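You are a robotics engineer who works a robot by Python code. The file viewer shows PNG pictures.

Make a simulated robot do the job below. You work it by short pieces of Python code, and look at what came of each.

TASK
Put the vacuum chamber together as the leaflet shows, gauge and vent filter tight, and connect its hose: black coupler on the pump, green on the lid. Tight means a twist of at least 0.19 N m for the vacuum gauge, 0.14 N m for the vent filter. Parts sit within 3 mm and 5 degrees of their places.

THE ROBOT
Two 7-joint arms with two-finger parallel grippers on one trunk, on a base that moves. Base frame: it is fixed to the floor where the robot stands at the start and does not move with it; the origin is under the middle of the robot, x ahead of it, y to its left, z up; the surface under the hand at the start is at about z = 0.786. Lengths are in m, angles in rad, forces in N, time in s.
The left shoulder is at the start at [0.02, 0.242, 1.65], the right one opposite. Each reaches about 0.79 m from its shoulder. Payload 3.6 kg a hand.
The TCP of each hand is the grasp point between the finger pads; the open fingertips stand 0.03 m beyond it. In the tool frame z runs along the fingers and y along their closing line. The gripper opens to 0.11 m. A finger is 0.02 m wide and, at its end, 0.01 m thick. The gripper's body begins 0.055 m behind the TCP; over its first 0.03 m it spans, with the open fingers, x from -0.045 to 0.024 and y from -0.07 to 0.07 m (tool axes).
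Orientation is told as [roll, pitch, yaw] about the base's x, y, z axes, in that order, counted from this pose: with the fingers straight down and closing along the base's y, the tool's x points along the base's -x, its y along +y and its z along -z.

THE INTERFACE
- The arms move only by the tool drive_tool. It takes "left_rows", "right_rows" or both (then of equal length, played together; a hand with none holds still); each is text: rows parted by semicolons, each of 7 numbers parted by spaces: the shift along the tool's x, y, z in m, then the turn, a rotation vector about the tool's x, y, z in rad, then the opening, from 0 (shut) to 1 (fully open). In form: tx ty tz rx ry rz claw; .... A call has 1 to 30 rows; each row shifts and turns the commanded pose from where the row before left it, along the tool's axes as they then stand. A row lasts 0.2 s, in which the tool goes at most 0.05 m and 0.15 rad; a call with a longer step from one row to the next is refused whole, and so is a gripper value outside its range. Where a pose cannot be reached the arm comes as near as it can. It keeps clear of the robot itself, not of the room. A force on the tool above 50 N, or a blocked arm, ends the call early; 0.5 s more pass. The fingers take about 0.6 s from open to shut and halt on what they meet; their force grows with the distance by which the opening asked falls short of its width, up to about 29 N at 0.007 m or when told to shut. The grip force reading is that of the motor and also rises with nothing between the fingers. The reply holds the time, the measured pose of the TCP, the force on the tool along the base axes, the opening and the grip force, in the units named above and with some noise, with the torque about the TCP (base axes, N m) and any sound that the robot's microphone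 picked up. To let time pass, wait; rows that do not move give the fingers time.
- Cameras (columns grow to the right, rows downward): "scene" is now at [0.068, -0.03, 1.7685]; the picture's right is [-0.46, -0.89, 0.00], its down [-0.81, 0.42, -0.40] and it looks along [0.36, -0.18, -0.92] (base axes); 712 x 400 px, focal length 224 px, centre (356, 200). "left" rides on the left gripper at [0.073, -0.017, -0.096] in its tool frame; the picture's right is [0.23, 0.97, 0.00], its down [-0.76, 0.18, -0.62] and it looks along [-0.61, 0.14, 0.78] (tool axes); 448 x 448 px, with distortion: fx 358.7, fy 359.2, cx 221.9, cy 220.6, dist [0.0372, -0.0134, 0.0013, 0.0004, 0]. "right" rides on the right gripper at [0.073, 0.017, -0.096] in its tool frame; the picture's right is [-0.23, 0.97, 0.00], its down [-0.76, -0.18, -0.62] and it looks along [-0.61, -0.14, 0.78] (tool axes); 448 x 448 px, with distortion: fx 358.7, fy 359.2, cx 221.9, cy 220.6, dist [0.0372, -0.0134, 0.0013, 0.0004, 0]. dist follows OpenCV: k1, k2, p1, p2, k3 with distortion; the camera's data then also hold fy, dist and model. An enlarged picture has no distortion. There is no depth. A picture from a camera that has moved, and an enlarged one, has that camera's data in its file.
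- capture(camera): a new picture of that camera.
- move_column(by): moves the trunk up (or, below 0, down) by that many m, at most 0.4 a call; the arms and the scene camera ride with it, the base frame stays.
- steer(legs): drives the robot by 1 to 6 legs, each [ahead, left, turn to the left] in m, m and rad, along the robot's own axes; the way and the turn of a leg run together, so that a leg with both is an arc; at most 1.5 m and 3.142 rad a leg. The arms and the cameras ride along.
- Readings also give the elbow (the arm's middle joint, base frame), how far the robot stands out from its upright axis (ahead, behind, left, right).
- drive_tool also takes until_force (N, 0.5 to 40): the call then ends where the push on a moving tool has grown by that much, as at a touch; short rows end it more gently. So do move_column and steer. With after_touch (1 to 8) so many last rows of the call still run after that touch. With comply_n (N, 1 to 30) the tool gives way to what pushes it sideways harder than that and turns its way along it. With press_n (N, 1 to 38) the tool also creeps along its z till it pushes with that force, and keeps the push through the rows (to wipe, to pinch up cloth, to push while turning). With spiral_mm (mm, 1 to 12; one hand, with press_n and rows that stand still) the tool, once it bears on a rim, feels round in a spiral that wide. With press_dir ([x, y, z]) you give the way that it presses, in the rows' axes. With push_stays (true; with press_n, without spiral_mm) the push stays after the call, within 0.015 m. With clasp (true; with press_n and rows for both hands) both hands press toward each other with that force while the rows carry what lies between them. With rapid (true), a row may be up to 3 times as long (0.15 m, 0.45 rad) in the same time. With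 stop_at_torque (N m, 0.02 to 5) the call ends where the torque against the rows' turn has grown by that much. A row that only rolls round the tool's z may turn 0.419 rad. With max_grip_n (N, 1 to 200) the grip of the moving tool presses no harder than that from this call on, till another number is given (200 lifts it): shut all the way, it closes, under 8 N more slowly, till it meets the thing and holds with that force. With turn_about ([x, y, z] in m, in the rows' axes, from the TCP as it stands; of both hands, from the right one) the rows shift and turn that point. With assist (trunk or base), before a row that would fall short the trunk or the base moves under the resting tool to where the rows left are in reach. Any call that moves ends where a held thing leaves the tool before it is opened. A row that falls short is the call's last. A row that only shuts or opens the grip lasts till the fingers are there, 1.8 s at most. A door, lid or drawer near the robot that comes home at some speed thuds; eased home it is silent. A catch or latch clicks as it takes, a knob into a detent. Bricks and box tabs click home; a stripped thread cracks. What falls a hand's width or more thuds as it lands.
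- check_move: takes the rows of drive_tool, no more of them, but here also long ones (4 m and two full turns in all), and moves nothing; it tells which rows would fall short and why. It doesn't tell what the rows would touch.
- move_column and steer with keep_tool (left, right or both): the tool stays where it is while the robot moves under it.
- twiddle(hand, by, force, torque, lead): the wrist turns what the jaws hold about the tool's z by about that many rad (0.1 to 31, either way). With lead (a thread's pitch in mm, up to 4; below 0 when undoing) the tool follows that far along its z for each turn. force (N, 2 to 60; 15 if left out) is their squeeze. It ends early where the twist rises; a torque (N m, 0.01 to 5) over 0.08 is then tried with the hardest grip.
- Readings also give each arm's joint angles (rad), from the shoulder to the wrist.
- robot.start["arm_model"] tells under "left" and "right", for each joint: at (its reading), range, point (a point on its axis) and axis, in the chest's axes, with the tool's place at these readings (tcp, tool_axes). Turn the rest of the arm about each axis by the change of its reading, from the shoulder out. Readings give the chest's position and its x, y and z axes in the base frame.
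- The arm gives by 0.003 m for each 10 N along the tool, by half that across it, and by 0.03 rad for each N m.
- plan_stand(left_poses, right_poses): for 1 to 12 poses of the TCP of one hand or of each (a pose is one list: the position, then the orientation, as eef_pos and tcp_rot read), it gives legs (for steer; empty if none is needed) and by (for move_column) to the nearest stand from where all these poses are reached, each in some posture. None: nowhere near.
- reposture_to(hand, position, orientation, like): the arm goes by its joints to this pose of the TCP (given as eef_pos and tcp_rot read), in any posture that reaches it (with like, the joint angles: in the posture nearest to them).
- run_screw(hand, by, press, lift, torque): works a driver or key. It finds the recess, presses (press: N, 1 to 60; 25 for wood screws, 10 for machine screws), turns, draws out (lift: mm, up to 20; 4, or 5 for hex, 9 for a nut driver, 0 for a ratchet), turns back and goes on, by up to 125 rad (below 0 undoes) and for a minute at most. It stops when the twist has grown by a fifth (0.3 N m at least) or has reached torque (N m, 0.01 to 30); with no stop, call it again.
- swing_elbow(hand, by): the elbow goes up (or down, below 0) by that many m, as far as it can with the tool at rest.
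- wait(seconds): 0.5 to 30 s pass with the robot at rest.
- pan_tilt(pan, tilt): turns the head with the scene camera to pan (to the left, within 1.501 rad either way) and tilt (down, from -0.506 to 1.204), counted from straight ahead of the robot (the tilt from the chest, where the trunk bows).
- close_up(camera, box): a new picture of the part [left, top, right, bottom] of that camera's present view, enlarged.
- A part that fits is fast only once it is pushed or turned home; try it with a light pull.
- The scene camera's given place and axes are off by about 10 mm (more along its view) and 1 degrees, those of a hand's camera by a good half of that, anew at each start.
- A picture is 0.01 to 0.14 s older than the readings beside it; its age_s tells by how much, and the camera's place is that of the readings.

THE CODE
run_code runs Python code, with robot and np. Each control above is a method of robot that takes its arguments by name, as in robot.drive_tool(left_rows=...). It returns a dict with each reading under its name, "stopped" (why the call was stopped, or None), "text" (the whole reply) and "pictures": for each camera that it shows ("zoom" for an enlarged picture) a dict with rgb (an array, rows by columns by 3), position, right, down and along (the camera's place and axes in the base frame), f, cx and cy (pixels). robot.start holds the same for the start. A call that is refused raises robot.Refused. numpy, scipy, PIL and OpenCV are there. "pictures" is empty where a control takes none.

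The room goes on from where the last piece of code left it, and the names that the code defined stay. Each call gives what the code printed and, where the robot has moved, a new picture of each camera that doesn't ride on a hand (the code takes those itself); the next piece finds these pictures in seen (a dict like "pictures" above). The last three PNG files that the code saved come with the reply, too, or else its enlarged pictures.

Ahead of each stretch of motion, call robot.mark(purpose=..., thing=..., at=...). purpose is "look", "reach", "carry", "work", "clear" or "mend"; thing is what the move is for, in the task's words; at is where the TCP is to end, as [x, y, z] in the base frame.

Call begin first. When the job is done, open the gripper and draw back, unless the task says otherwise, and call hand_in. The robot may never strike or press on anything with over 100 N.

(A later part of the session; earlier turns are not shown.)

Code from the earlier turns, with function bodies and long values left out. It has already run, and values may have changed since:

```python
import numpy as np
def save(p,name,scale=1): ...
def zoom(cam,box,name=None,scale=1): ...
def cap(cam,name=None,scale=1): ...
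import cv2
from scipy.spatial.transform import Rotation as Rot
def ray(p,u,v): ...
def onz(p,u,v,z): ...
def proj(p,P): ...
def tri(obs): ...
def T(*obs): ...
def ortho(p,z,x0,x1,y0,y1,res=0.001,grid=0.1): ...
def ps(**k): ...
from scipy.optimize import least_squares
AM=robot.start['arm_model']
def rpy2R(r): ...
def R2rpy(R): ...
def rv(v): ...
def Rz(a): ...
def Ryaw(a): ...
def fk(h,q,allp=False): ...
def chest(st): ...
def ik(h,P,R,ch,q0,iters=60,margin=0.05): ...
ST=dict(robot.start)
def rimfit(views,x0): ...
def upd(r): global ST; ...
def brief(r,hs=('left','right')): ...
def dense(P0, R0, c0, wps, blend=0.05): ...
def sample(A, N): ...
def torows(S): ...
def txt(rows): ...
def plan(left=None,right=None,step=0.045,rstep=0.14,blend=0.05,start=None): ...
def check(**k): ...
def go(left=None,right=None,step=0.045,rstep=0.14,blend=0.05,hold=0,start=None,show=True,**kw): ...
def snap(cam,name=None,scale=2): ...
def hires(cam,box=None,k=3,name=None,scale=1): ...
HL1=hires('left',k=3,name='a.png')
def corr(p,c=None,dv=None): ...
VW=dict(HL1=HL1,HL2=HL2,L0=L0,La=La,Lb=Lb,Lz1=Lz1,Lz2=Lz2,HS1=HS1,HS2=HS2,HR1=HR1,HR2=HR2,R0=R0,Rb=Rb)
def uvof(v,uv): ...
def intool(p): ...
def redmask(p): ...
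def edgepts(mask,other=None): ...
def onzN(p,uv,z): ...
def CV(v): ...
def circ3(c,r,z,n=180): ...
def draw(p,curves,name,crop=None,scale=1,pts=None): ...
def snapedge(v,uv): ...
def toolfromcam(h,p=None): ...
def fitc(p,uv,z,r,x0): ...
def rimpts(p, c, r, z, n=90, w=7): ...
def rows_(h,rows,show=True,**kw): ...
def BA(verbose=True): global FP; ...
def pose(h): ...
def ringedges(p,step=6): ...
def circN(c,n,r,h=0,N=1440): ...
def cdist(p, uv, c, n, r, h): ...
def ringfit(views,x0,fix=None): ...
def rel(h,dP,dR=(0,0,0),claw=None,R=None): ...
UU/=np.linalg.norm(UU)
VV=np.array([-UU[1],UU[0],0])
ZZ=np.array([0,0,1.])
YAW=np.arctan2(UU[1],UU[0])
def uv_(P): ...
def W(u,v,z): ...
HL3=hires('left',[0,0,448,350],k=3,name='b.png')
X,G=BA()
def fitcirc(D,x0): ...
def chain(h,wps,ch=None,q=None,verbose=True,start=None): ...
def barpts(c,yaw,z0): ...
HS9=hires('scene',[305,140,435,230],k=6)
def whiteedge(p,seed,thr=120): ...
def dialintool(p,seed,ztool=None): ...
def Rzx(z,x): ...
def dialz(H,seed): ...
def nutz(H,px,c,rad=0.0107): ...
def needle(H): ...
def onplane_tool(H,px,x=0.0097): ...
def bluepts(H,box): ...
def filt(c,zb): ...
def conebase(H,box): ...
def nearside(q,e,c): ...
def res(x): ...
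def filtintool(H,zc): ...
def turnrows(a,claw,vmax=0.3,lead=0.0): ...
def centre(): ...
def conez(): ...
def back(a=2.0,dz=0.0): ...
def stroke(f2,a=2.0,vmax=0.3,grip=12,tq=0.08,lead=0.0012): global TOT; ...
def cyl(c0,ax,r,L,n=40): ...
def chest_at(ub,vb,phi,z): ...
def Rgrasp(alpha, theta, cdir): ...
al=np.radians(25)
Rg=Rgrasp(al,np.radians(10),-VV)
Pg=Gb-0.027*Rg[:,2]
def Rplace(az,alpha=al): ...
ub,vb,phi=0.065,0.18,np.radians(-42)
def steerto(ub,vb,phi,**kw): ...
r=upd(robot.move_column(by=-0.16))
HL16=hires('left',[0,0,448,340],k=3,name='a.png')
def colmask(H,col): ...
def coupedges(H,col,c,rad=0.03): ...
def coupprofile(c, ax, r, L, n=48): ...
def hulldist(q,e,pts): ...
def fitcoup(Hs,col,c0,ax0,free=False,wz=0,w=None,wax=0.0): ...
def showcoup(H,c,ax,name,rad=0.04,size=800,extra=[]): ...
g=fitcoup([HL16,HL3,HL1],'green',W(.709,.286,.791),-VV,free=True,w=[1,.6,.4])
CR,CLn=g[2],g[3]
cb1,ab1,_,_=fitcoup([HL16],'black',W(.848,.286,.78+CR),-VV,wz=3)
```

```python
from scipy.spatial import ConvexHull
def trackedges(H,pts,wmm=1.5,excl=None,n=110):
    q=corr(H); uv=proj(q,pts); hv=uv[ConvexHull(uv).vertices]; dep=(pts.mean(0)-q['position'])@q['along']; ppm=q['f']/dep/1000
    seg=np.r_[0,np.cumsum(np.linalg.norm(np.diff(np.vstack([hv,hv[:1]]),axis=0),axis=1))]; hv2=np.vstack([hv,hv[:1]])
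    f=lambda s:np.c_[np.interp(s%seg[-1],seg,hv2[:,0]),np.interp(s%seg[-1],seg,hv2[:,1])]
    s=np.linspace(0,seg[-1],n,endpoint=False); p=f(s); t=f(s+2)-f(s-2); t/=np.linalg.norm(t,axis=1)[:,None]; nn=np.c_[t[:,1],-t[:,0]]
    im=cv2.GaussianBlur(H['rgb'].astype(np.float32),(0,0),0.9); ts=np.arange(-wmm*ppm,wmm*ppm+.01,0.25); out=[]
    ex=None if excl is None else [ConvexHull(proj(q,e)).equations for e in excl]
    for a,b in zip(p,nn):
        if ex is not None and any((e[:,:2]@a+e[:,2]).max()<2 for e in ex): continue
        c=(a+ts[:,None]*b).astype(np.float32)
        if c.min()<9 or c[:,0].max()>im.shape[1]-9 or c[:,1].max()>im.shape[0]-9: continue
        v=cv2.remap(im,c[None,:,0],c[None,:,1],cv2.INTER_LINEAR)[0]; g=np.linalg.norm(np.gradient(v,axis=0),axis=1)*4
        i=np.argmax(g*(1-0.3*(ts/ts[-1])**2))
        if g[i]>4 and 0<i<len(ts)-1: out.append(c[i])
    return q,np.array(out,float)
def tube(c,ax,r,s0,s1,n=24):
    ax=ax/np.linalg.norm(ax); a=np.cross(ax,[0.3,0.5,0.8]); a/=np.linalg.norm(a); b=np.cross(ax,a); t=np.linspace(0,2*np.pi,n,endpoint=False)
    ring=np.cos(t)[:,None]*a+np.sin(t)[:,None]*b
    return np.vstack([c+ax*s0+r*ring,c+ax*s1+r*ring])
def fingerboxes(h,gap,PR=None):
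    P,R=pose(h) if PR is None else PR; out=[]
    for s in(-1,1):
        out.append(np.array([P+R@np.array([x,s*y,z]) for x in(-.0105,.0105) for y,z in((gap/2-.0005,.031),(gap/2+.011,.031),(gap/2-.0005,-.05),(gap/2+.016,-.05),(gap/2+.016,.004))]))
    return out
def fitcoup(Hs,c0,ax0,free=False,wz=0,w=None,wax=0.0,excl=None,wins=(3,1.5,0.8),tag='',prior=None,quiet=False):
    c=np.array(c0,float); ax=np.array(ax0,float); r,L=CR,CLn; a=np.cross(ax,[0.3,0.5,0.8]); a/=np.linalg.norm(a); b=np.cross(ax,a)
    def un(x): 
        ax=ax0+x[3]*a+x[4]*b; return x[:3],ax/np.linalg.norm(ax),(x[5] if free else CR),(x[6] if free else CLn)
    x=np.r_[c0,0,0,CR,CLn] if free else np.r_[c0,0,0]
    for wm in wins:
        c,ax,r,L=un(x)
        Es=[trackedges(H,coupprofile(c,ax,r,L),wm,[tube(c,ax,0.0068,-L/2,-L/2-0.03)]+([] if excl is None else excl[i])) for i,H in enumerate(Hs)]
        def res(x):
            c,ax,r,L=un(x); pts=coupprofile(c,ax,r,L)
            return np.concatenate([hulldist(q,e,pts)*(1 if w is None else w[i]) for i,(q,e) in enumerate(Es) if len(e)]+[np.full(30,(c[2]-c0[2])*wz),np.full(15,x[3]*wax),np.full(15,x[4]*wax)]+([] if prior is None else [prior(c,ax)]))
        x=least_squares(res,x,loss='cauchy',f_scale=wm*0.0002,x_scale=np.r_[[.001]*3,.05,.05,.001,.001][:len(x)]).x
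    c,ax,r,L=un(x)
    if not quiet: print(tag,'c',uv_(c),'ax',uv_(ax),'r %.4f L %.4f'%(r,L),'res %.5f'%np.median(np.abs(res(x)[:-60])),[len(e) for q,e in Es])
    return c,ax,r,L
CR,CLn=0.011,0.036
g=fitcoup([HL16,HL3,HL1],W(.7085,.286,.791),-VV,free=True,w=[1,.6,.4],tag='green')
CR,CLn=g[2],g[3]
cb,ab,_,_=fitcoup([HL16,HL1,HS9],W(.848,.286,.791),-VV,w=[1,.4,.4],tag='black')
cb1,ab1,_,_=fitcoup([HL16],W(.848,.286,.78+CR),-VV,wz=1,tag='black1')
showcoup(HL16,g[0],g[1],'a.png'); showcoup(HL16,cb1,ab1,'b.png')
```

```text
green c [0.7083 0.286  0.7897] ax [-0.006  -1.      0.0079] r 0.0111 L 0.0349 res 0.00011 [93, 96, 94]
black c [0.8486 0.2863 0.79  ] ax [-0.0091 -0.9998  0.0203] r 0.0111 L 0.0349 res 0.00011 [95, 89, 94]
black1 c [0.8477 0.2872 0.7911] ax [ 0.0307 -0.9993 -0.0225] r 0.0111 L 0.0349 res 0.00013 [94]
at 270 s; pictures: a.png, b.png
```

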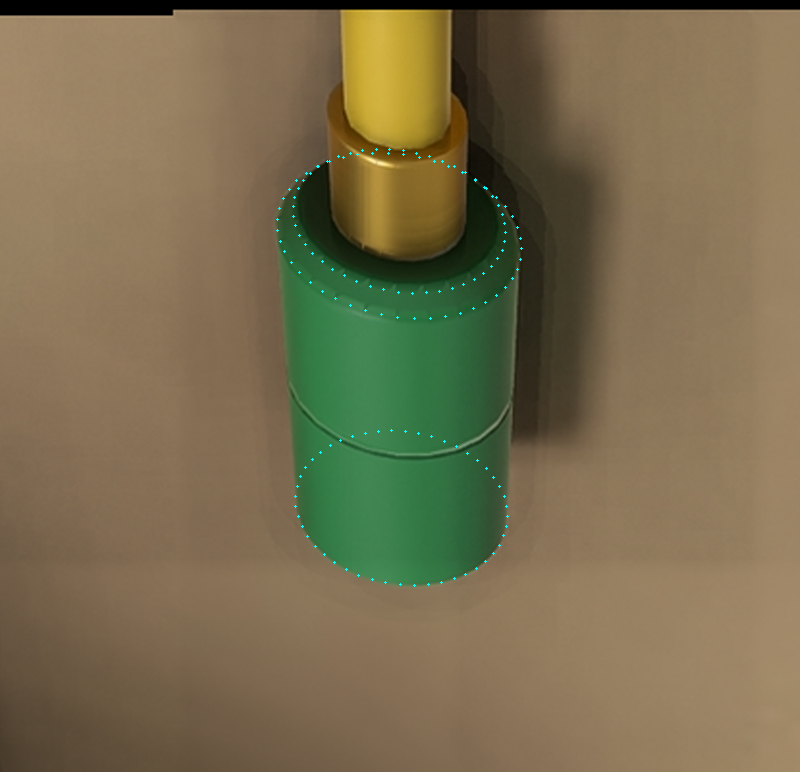

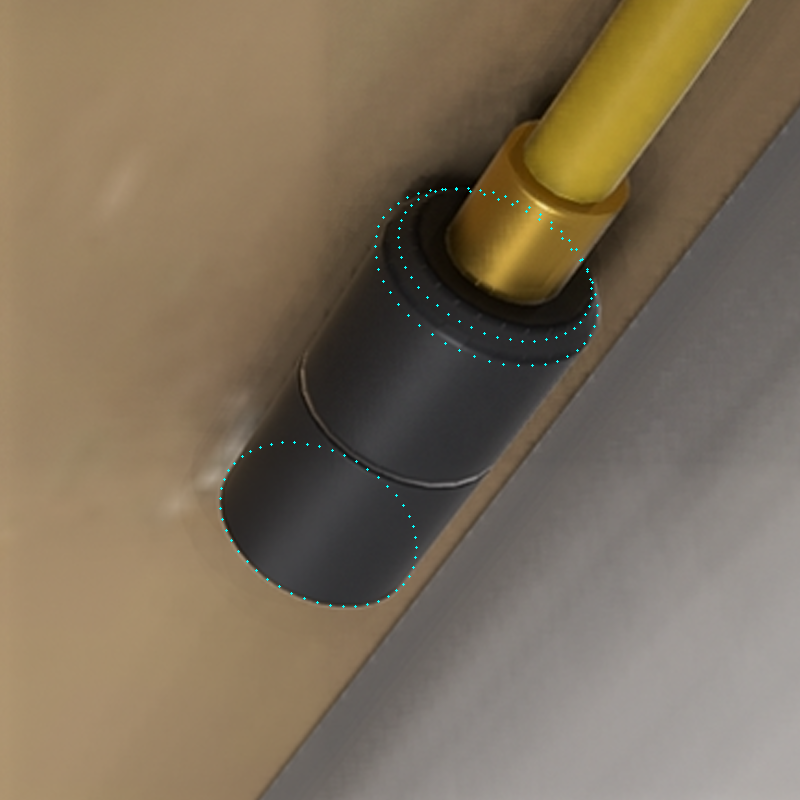

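```python
def graspP(c,ax,R,d=0.0062,s=0.008):
    n=np.cross(R[:,1],ax); n*=np.sign(n@R[:,2]); n/=np.linalg.norm(n)
    return c+d*n-s*ax-R@np.array([0.0097,0,0.03])
cb=W(0.848,0.2867,0.7905); Pg=graspP(cb,-VV,Rg); print(uv_(Pg))
wp=[(Pg+[0,0,0.055]-0.03*UU+0.01*VV,Rg,0.32),(Pg+[0,0,0.022]-0.004*UU,Rg,0.32)]
check(left=wp+[(Pg,Rg,0.3)],blend=0.02)
r=go(left=wp,blend=0.02,step=0.025)
HL17=hires('left',[0,0,448,340],k=3,name='a.png'); VW['HL17']=HL17; print(uv_(r['left_elbow']))
```

```text
[0.8436 0.2986 0.8152]
5 rows: every row is in reach
8 rows
t 272.5 stopped: None
  left p [0.8903, -0.0088, 0.8354] rot [0.188, -0.43, -1.999] F [-1.2, 0.2, 0.7] M [0.02, 0.01, -0.01] gap 0.0339 gf 0.1 q [0.899, 1.244, -0.944, 0.967, 2.201, -1.175, -1.075]
  >> left joints allow a turn about the tool's z of: [1.92, -4.189]
  err left [ 0.0001 -0.0015 -0.0019] [ 0.      0.0037 -0.0022]
[0.5443 0.4538 1.09  ]
at 272 s; pictures: scene, a.png
```

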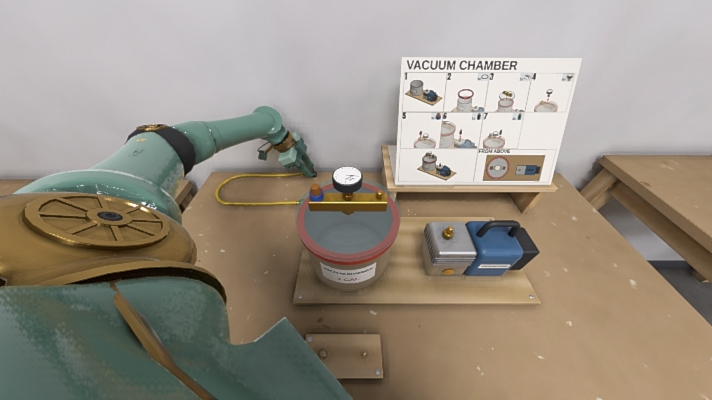

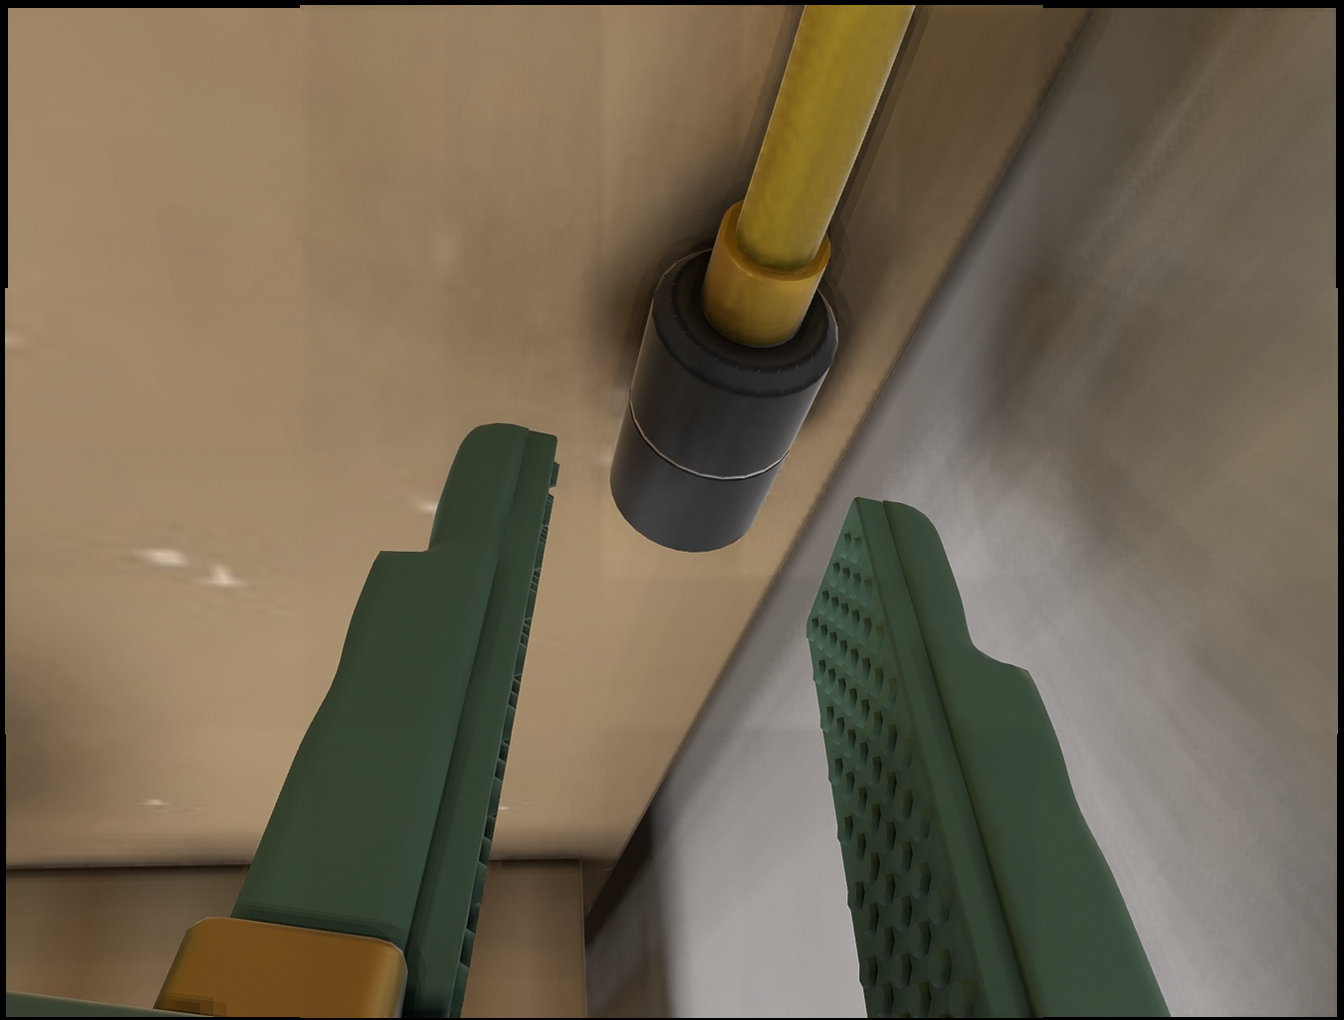

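```python
cb,ab,_,_=fitcoup([HL17],W(0.848,0.2867,0.7905),-VV,wz=0.3,excl=[fingerboxes('left',.0339)],tag='black')
showcoup(HL17,cb,ab,'a.png',rad=0.03)
Pg=graspP(cb,-VV,Rg); P,R=pose('left'); print(uv_(Pg),uv_(P),uv_(ST['left_eef_pos']))
rs,Ss=plan(left=[(Pg+[0,0,0.008],Rg,0.285),(Pg+[0,0,-0.004],Rg,0.28)],step=0.004,blend=0.003)
r=rows_('left',rs['left'],until_force=2.5)
P,R=pose('left'); print(uv_(P))
HL18=hires('left',[150,75,300,225],k=3,name='b.png',scale=2)
```

```text
black c [0.8488 0.2867 0.7903] ax [ 0.0037 -0.9999 -0.0145] r 0.0111 L 0.0349 res 0.00007 [92]
[0.8444 0.2986 0.815 ] [0.8402 0.2972 0.8353] [0.8399 0.2953 0.8354]
t 273.6 stopped: stopped in row 3 (left hand): the force on the tool changed by as much as was asked; the commanded pose now lies on the row's line, as far along as the tool got
  left p [0.892, -0.0096, 0.8337] rot [0.19, -0.43, -1.999] F [0.1, -0.5, 0.5] M [0.02, 0.01, -0.01] gap 0.0339 gf 0.2 q [0.899, 1.239, -0.941, 0.96, 2.199, -1.173, -1.079]
  >> left joints allow a turn about the tool's z of: [1.92, -4.189]
  >> stopped in row 3 (left hand): the force on the tool changed by as much as was asked; the commanded pose now lies on the row's line, as far along as the tool got
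[0.8413 0.2963 0.8349]
at 274 s; pictures: scene, a.png, b.png
```

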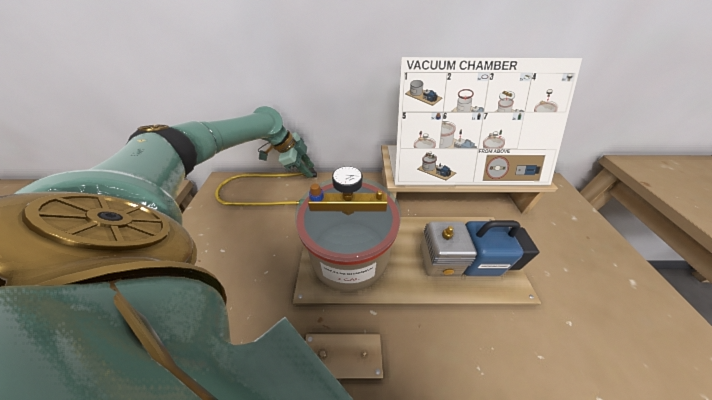

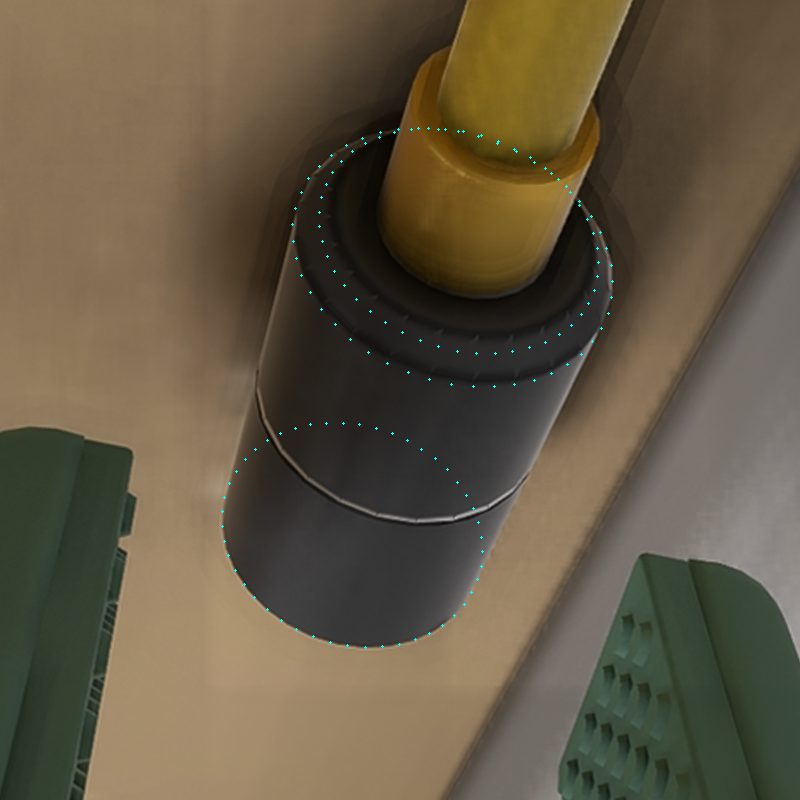

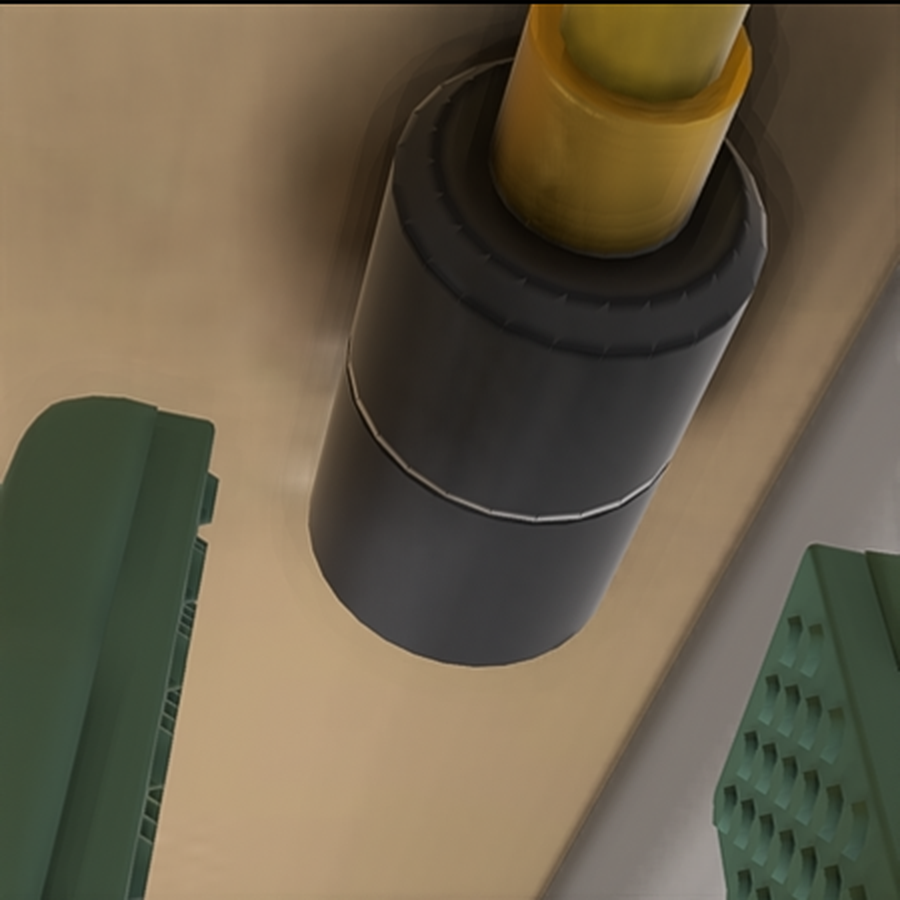

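```python
P,R=pose('left'); Pg2=Pg-0.0062*UU
robot.mark(purpose='reach',thing='black coupler',at=[float(x) for x in Pg2])
rs,Ss=plan(left=[(Pg2+[0,0,0.015],Rg,0.365),(Pg2+[0,0,-0.005],Rg,0.365)],step=0.004,blend=0.003)
r=rows_('left',rs['left'],until_force=3.5)
P,R=pose('left'); print(uv_(P),uv_(Pg2))
HL18=hires('left',[150,75,300,225],k=3,name='b.png',scale=2)
```

```text
t 275.9 stopped: stopped in row 9 (left hand): the force on the tool changed by as much as was asked; the commanded pose now lies on the row's line, as far along as the tool got
  left p [0.8914, -0.005, 0.8148] rot [0.188, -0.43, -1.999] F [0.5, 0.9, 1.9] M [0.03, 0.03, -0.03] gap 0.0399 gf 0.2 q [0.867, 1.21, -0.932, 0.916, 2.204, -1.148, -1.126]
  >> left joints allow a turn about the tool's z of: [1.92, -4.189]
  >> stopped in row 9 (left hand): the force on the tool changed by as much as was asked; the commanded pose now lies on the row's line, as far along as the tool got
[0.8389 0.2992 0.8151] [0.8382 0.2986 0.815 ]
at 276 s; pictures: scene, b.png
```

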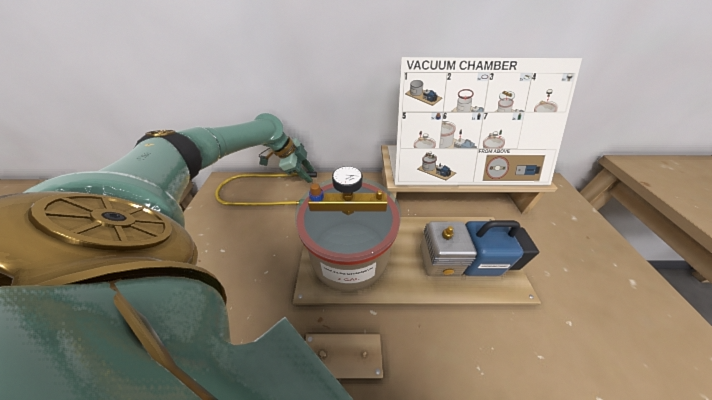

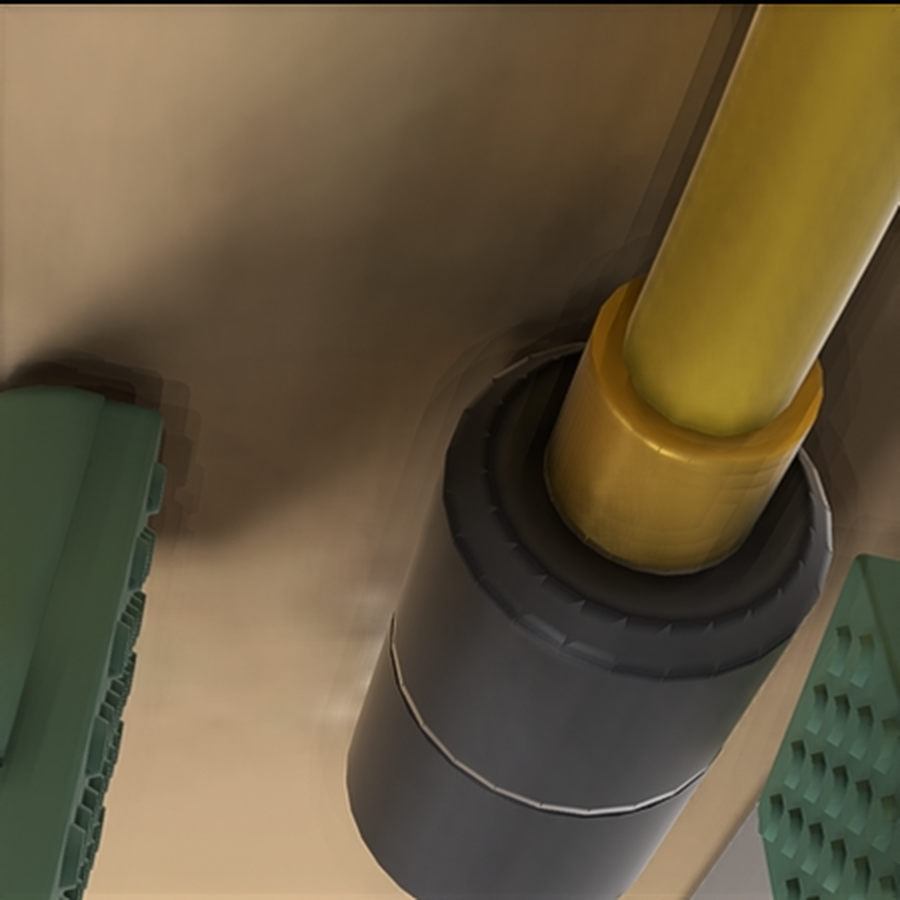

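```python
import inspect
P,R=pose('left'); print(uv_(P), R, Rg)
print(ST.keys())
```

```text
[0.8389 0.2992 0.8151] [[ 0.3764  0.9264  0.0006]
 [ 0.827  -0.3357 -0.4509]
 [-0.4176  0.1703 -0.8926]] [[ 0.3781  0.9258  0.0038]
 [ 0.827  -0.3358 -0.451 ]
 [-0.4162  0.1736 -0.8925]]
dict_keys(['stopped', 'text', 't', 'left_eef_pos', 'left_tcp_rot', 'left_contact_force', 'left_ft_torque', 'left_finger_gap', 'left_gripper_force', 'left_joint angles', 'left_elbow', 'right_eef_pos', 'right_tcp_rot', 'right_contact_force', 'right_ft_torque', 'right_finger_gap', 'right_gripper_force', 'right_joint angles', 'right_elbow', 'trunk travel left (down, up)', 'robot x, y, heading', 'stands out', 'chest position', 'chest axes', 'head pan, tilt', 'pictures', 'arm_model', "left joints allow a turn about the tool's z of", "right joints allow a turn about the tool's z of", 'left_mean force', 'right_mean force', 'stopped in row 6 (right hand)', 'stopped in row 7 (right hand)', 'stopped in row 9 (right hand)', 'stopped in row 8 (left hand)', 'stopped in row 6 (left hand)', 'fingers rolled', 'strokes', 'stopped in row 14 (left hand)', 'stopped in row 3 (left hand)', 'stopped in row 9 (left hand)'])
at 276 s; pictures: none, as the robot has not moved
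```

```python
print(al, cb, ST['left_joint angles'], ST['left_contact_force'])
H0=hires('left',None,2,'a.png')
S0=hires('scene',None,2,'b.png')
```

```text
0.4363323129985824 [ 0.8957 -0.0199  0.7903] [0.867, 1.21, -0.932, 0.916, 2.204, -1.148, -1.126] [0.5, 0.9, 1.9]
at 276 s; pictures: a.png, b.png
```

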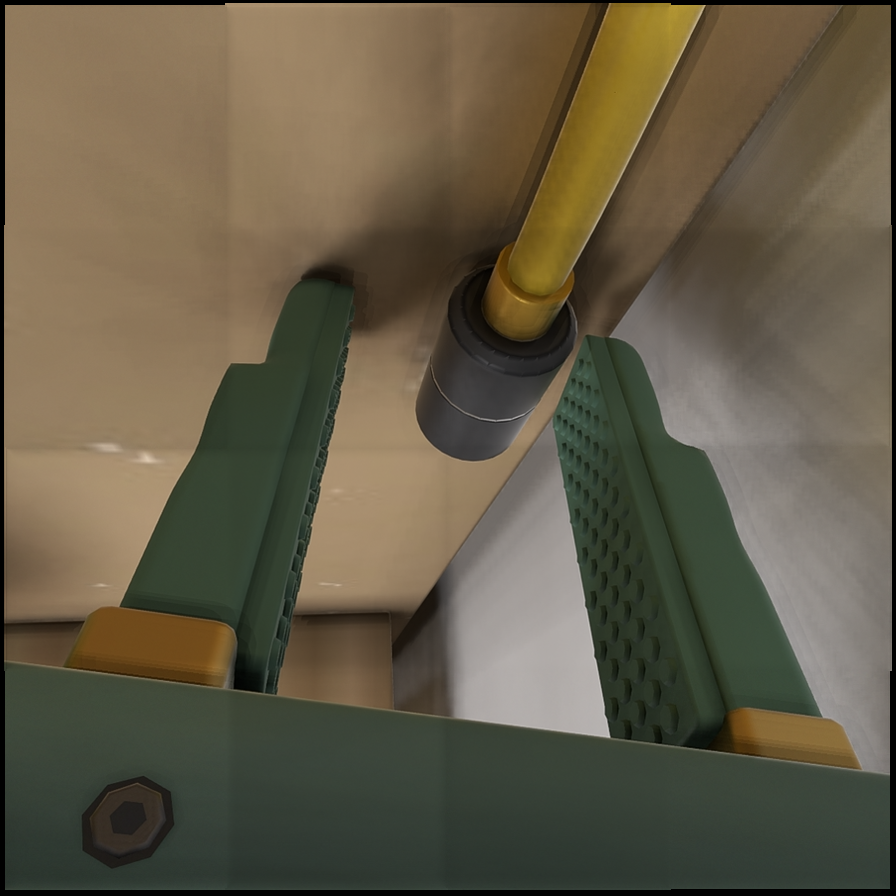

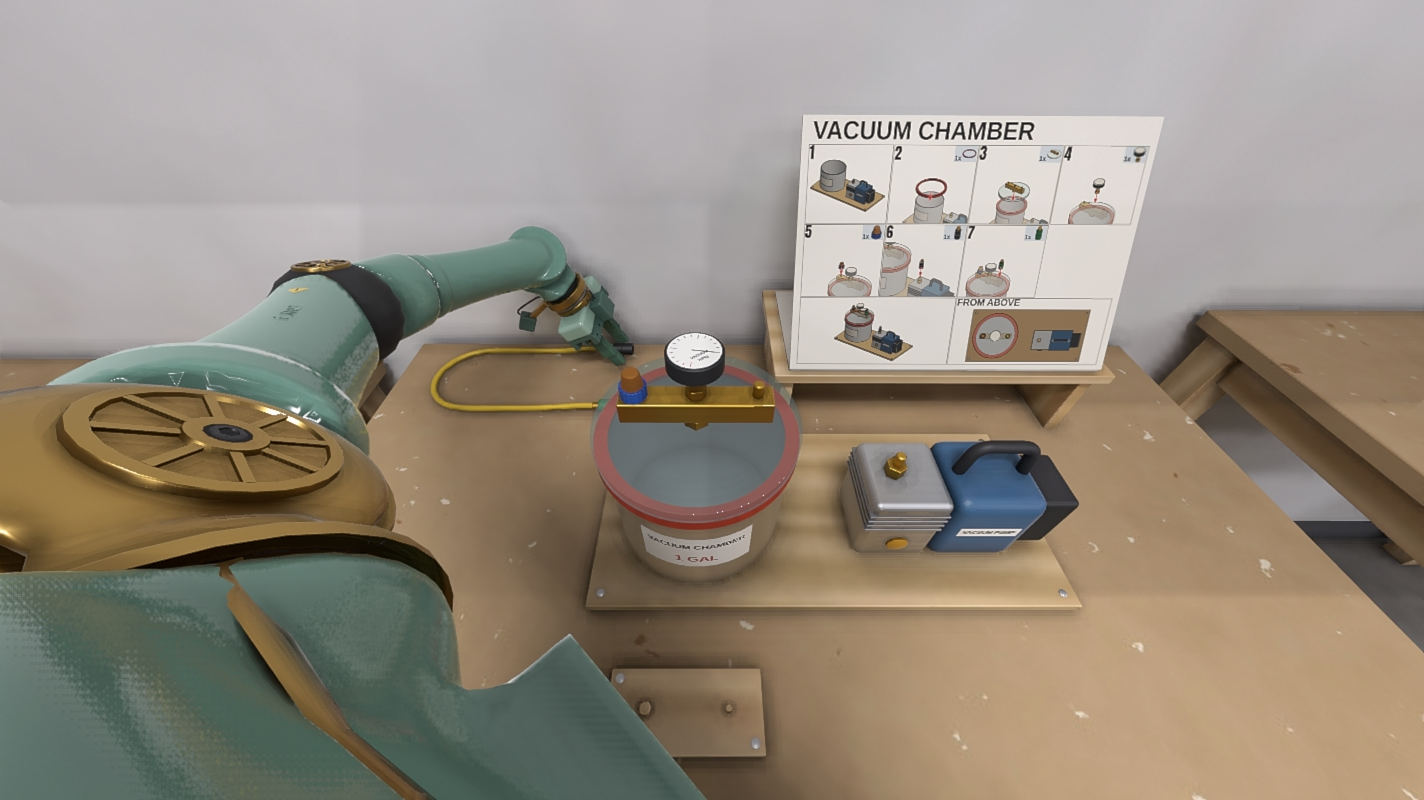

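```python
P,R=pose('left')
print('coupler in tool',R.T@(cb-P))
robot.mark(purpose='reach',thing='black coupler',at=list(map(float,P-ZZ*0.001)))
r=rows_('left',[rel('left',[0,0,0],claw=0.28),rel('left',[0,0,-0.001],claw=0.2),rel('left',[0,0,0],claw=0.0),rel('left',[0,0,0],claw=0.0)])
H1=hires('left',[100,50,380,330],3,'a.png')
```

```text
coupler in tool [-0.0002  0.0055  0.0289]
t 277.4 stopped: None
  left p [0.8899, -0.0062, 0.8149] rot [0.192, -0.429, -2.002] F [1.3, 0.5, 0.9] M [0.01, 0.0, 0.01] gap 0.0207 gf 28.3 q [0.862, 1.213, -0.932, 0.927, 2.199, -1.14, -1.124]
  >> left joints allow a turn about the tool's z of: [1.92, -4.189]
at 277 s; pictures: scene, a.png
```

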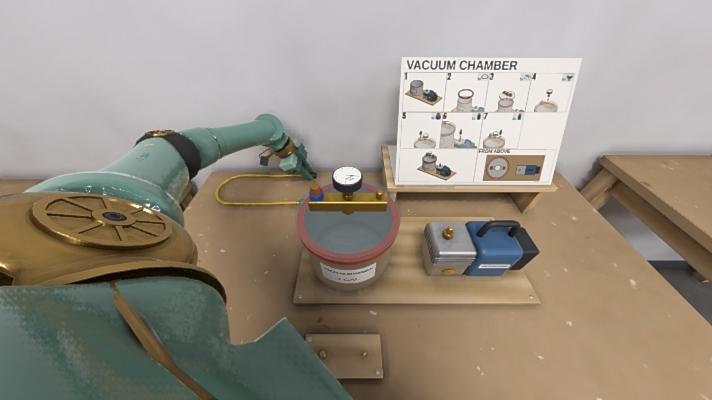

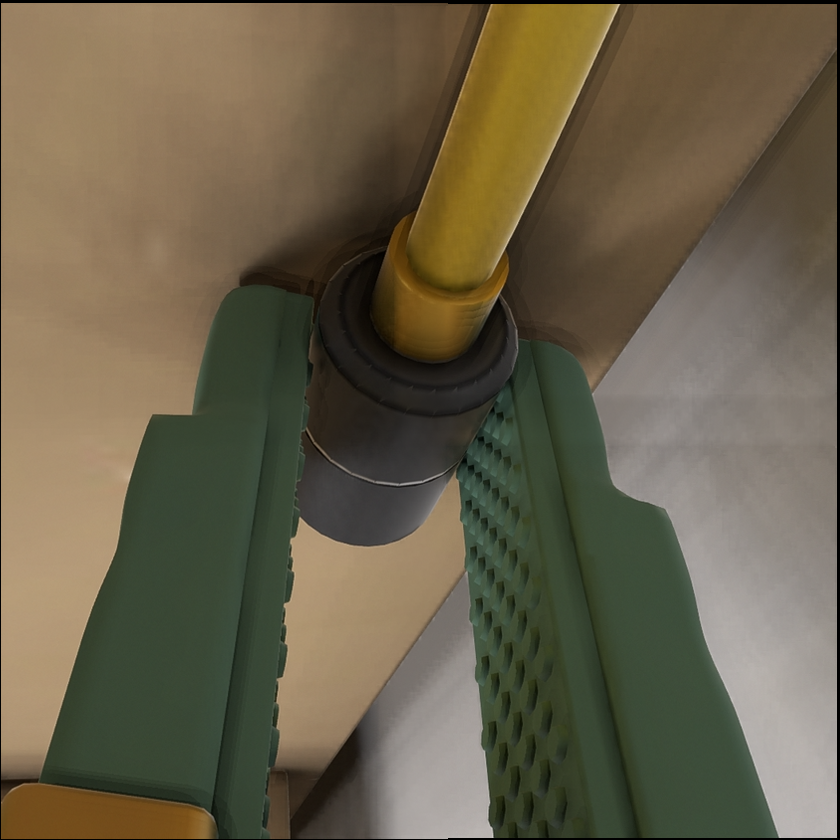

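```python
P,R=H1['tool']
c0=cb-R[:,1]*0.0055; c0[2]=0.7903
c,ax,_,_=fitcoup([H1],c0,-VV,excl=[fingerboxes('left',0.0207,(P,R))],prior=lambda c,ax: np.r_[np.full(10,(c-P)@R[:,1]),np.full(10,0.02*ax@R[:,1])])
print('tool c',R.T@(c-P),'ax',R.T@ax)
showcoup(H1,c,ax,'a.png')
S1=hires('scene',[280,150,340,195],6); showcoup(S1,c,ax,'b.png',rad=0.06)
c,ax,_,_=fitcoup([H1,S1],c,ax,excl=[fingerboxes('left',0.0207,(P,R))]*2,prior=lambda c,ax: np.r_[np.full(10,(c-P)@R[:,1]),np.full(10,0.02*ax@R[:,1])])
print('tool c',R.T@(c-P),'ax',R.T@ax)
```

```text
c [0.8434 0.2835 0.7895] ax [-0.009  -0.9995  0.0311] r 0.0111 L 0.0349 res 0.00001 [34]
tool c [-0.0025  0.      0.03  ] ax [-0.9196 -0.0004  0.393 ]
 c [0.843  0.286  0.7909] ax [-0.0052 -1.     -0.006 ] r 0.0111 L 0.0349 res 0.00003 [32, 34]
tool c [-0.0009 -0.0002  0.0277] ax [-0.9043 -0.0031  0.4269]
at 277 s; pictures: a.png, b.png
```

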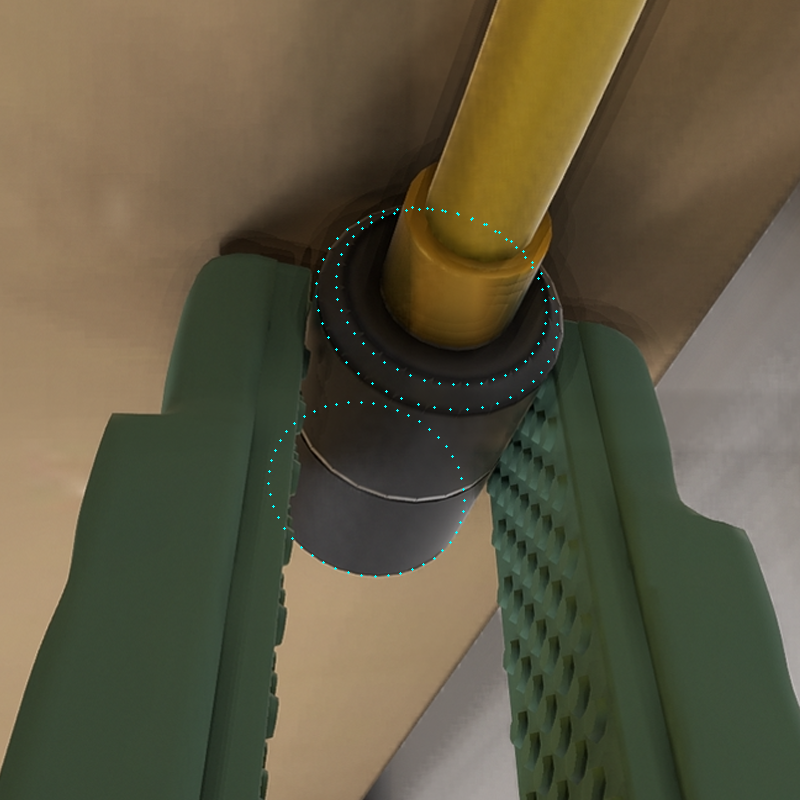

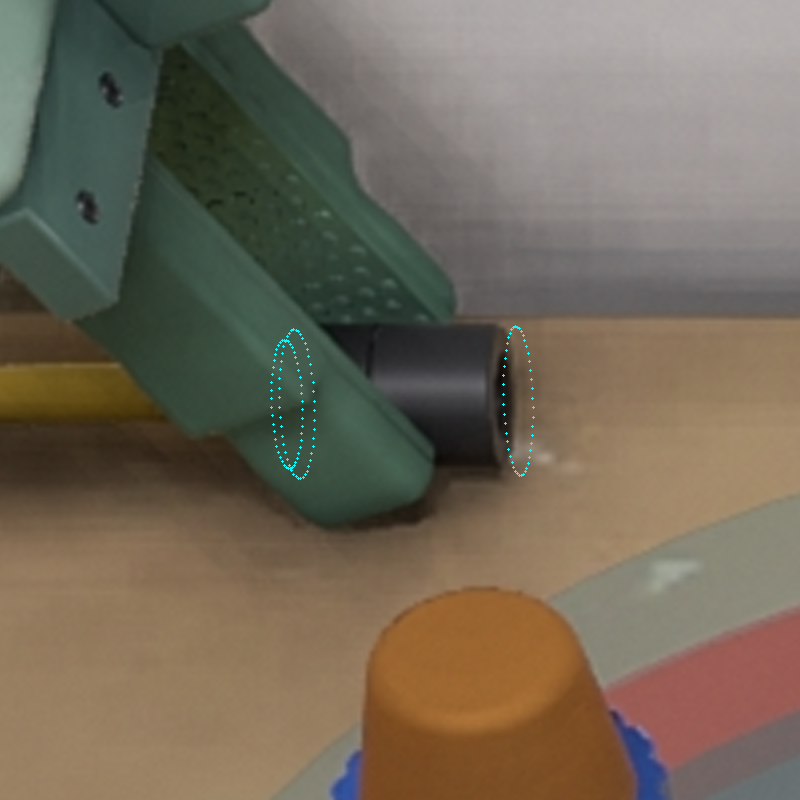

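```python
cT=np.array([-0.001,0,0.028]); aT=np.array([-0.906,0,0.423])
P,R=pose('left')
print(uv_(chest(ST)[0]), ST['trunk travel left (down, up)'])
_,_,pts,_=fk('left',ST['left_joint angles'],True); ch=chest(ST); print([uv_(ch[1]@p+ch[0]).round(3) for p in pts])
print(AM['left']['range'])
def slerp(Ra,Rb,s): return rv(Rot.from_matrix(Rb@Ra.T).as_rotvec()*s)@Ra
for az in (0,30,60):
    Rt=Rplace(np.radians(az)); print('az',az,np.degrees(Rot.from_matrix(Rt@R.T).magnitude()))
    wps=[(P+ZZ*0.04-UU*0.01,R,0),(W(0.74,0.38,0.98),slerp(R,Rt,0.35),0),(W(0.62,0.42,1.10),slerp(R,Rt,0.7),0),(W(0.55,0.42,1.15),Rt,0)]
    chain('left',wps)
```

```text
[0.1052 0.136  1.1711] [-0.284, 0.479]
[array([0.236, 0.252, 1.168]), array([0.281, 0.303, 1.168]), array([0.356, 0.354, 1.143]), array([0.544, 0.449, 1.079]), array([0.635, 0.445, 1.047]), array([0.808, 0.377, 0.985]), array([0.817, 0.354, 0.936])]
[[-1.15192, 2.96706], [-0.40143, 2.56563], [-2.56563, 2.56563], [0.03491, 2.51327], [-2.86234, 2.86234], [-2.86234, 2.86234], [-3.00197, 3.00197]]
az 0 114.32691348562697
[ 0.87  1.33 -0.94  1.09  2.2  -1.16 -1.01] err 0.0001 elbow uvz [0.537 0.472 1.104] wrist [0.799 0.379 1.025]
[ 0.83  1.98 -1.02  1.91  1.77 -0.94 -0.99] err 0.0001 elbow uvz [0.442 0.557 1.256] wrist [0.663 0.401 1.152]
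[ 1.24  2.5  -1.11  2.46  1.52 -1.04 -1.29] err 0.0152 elbow uvz [0.272 0.591 1.29 ] wrist [0.499 0.419 1.24 ]
[ 2.31  2.5  -1.14  2.46  1.94 -1.78 -2.14] err 0.0798 elbow uvz [0.27  0.593 1.05 ] wrist [0.424 0.49  1.272]
az 30 100.21555389473464
[ 0.87  1.33 -0.94  1.09  2.2  -1.16 -1.01] err 0.0001 elbow uvz [0.537 0.472 1.104] wrist [0.799 0.379 1.025]
[ 0.86  1.89 -0.95  1.87  1.81 -1.24 -0.72] err 0.0000 elbow uvz [0.458 0.552 1.237] wrist [0.677 0.38  1.159]
[ 0.91  2.38 -0.83  2.42  1.69 -1.45 -0.68] err 0.0181 elbow uvz [0.339 0.561 1.337] wrist [0.529 0.36  1.249]
[ 1.03  2.43 -0.63  2.42  1.8  -1.76 -0.98] err 0.1121 elbow uvz [0.311 0.569 1.331] wrist [0.501 0.351 1.312]
az 60 91.66790646788797
[ 0.87  1.33 -0.94  1.09  2.2  -1.16 -1.01] err 0.0001 elbow uvz [0.537 0.472 1.104] wrist [0.799 0.379 1.025]
[ 0.91  1.79 -0.91  1.8   1.91 -1.52 -0.49] err 0.0002 elbow uvz [0.475 0.545 1.214] wrist [0.696 0.365 1.164]
[ 0.77  2.2  -0.64  2.36  2.05 -2.   -0.12] err 0.0002 elbow uvz [0.398 0.55  1.321] wrist [0.554 0.318 1.246]
[ 0.38  2.48 -0.34  2.46  2.23 -2.19  0.06] err 0.0511 elbow uvz [0.396 0.467 1.409] wrist [0.519 0.259 1.251]
at 277 s; pictures: none, as the robot has not moved
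```

```python
Rt=Rplace(0.0)
P,R=pose('left')
P1=W(0.74,0.36,0.97)
robot.mark(purpose='carry',thing='black coupler',at=[0.44,-0.235,0.97])
r=go(left=[(P+ZZ*0.04-UU*0.012,R,0),(P1,slerp(R,Rt,0.4),0)],step=0.03,rstep=0.12,blend=0.03)
H2=hires('left',None,2,'a.png')
S2=hires('scene',[150,60,450,300],4,'b.png')
```

```text
11 rows
t 279.9 stopped: None
  left p [0.8174, 0.0857, 0.969] rot [0.434, 0.192, -2.478] F [-0.6, 0.7, -1.0] M [0.02, 0.01, 0.01] gap 0.0207 gf 28.1 q [0.824, 1.929, -1.004, 1.976, 1.593, -0.981, -0.862]
  >> left joints allow a turn about the tool's z of: [2.094, -3.84]
  err left [-0.0015  0.0022  0.0004] [-0.0012  0.0013  0.0013]
at 280 s; pictures: scene, a.png, b.png
```

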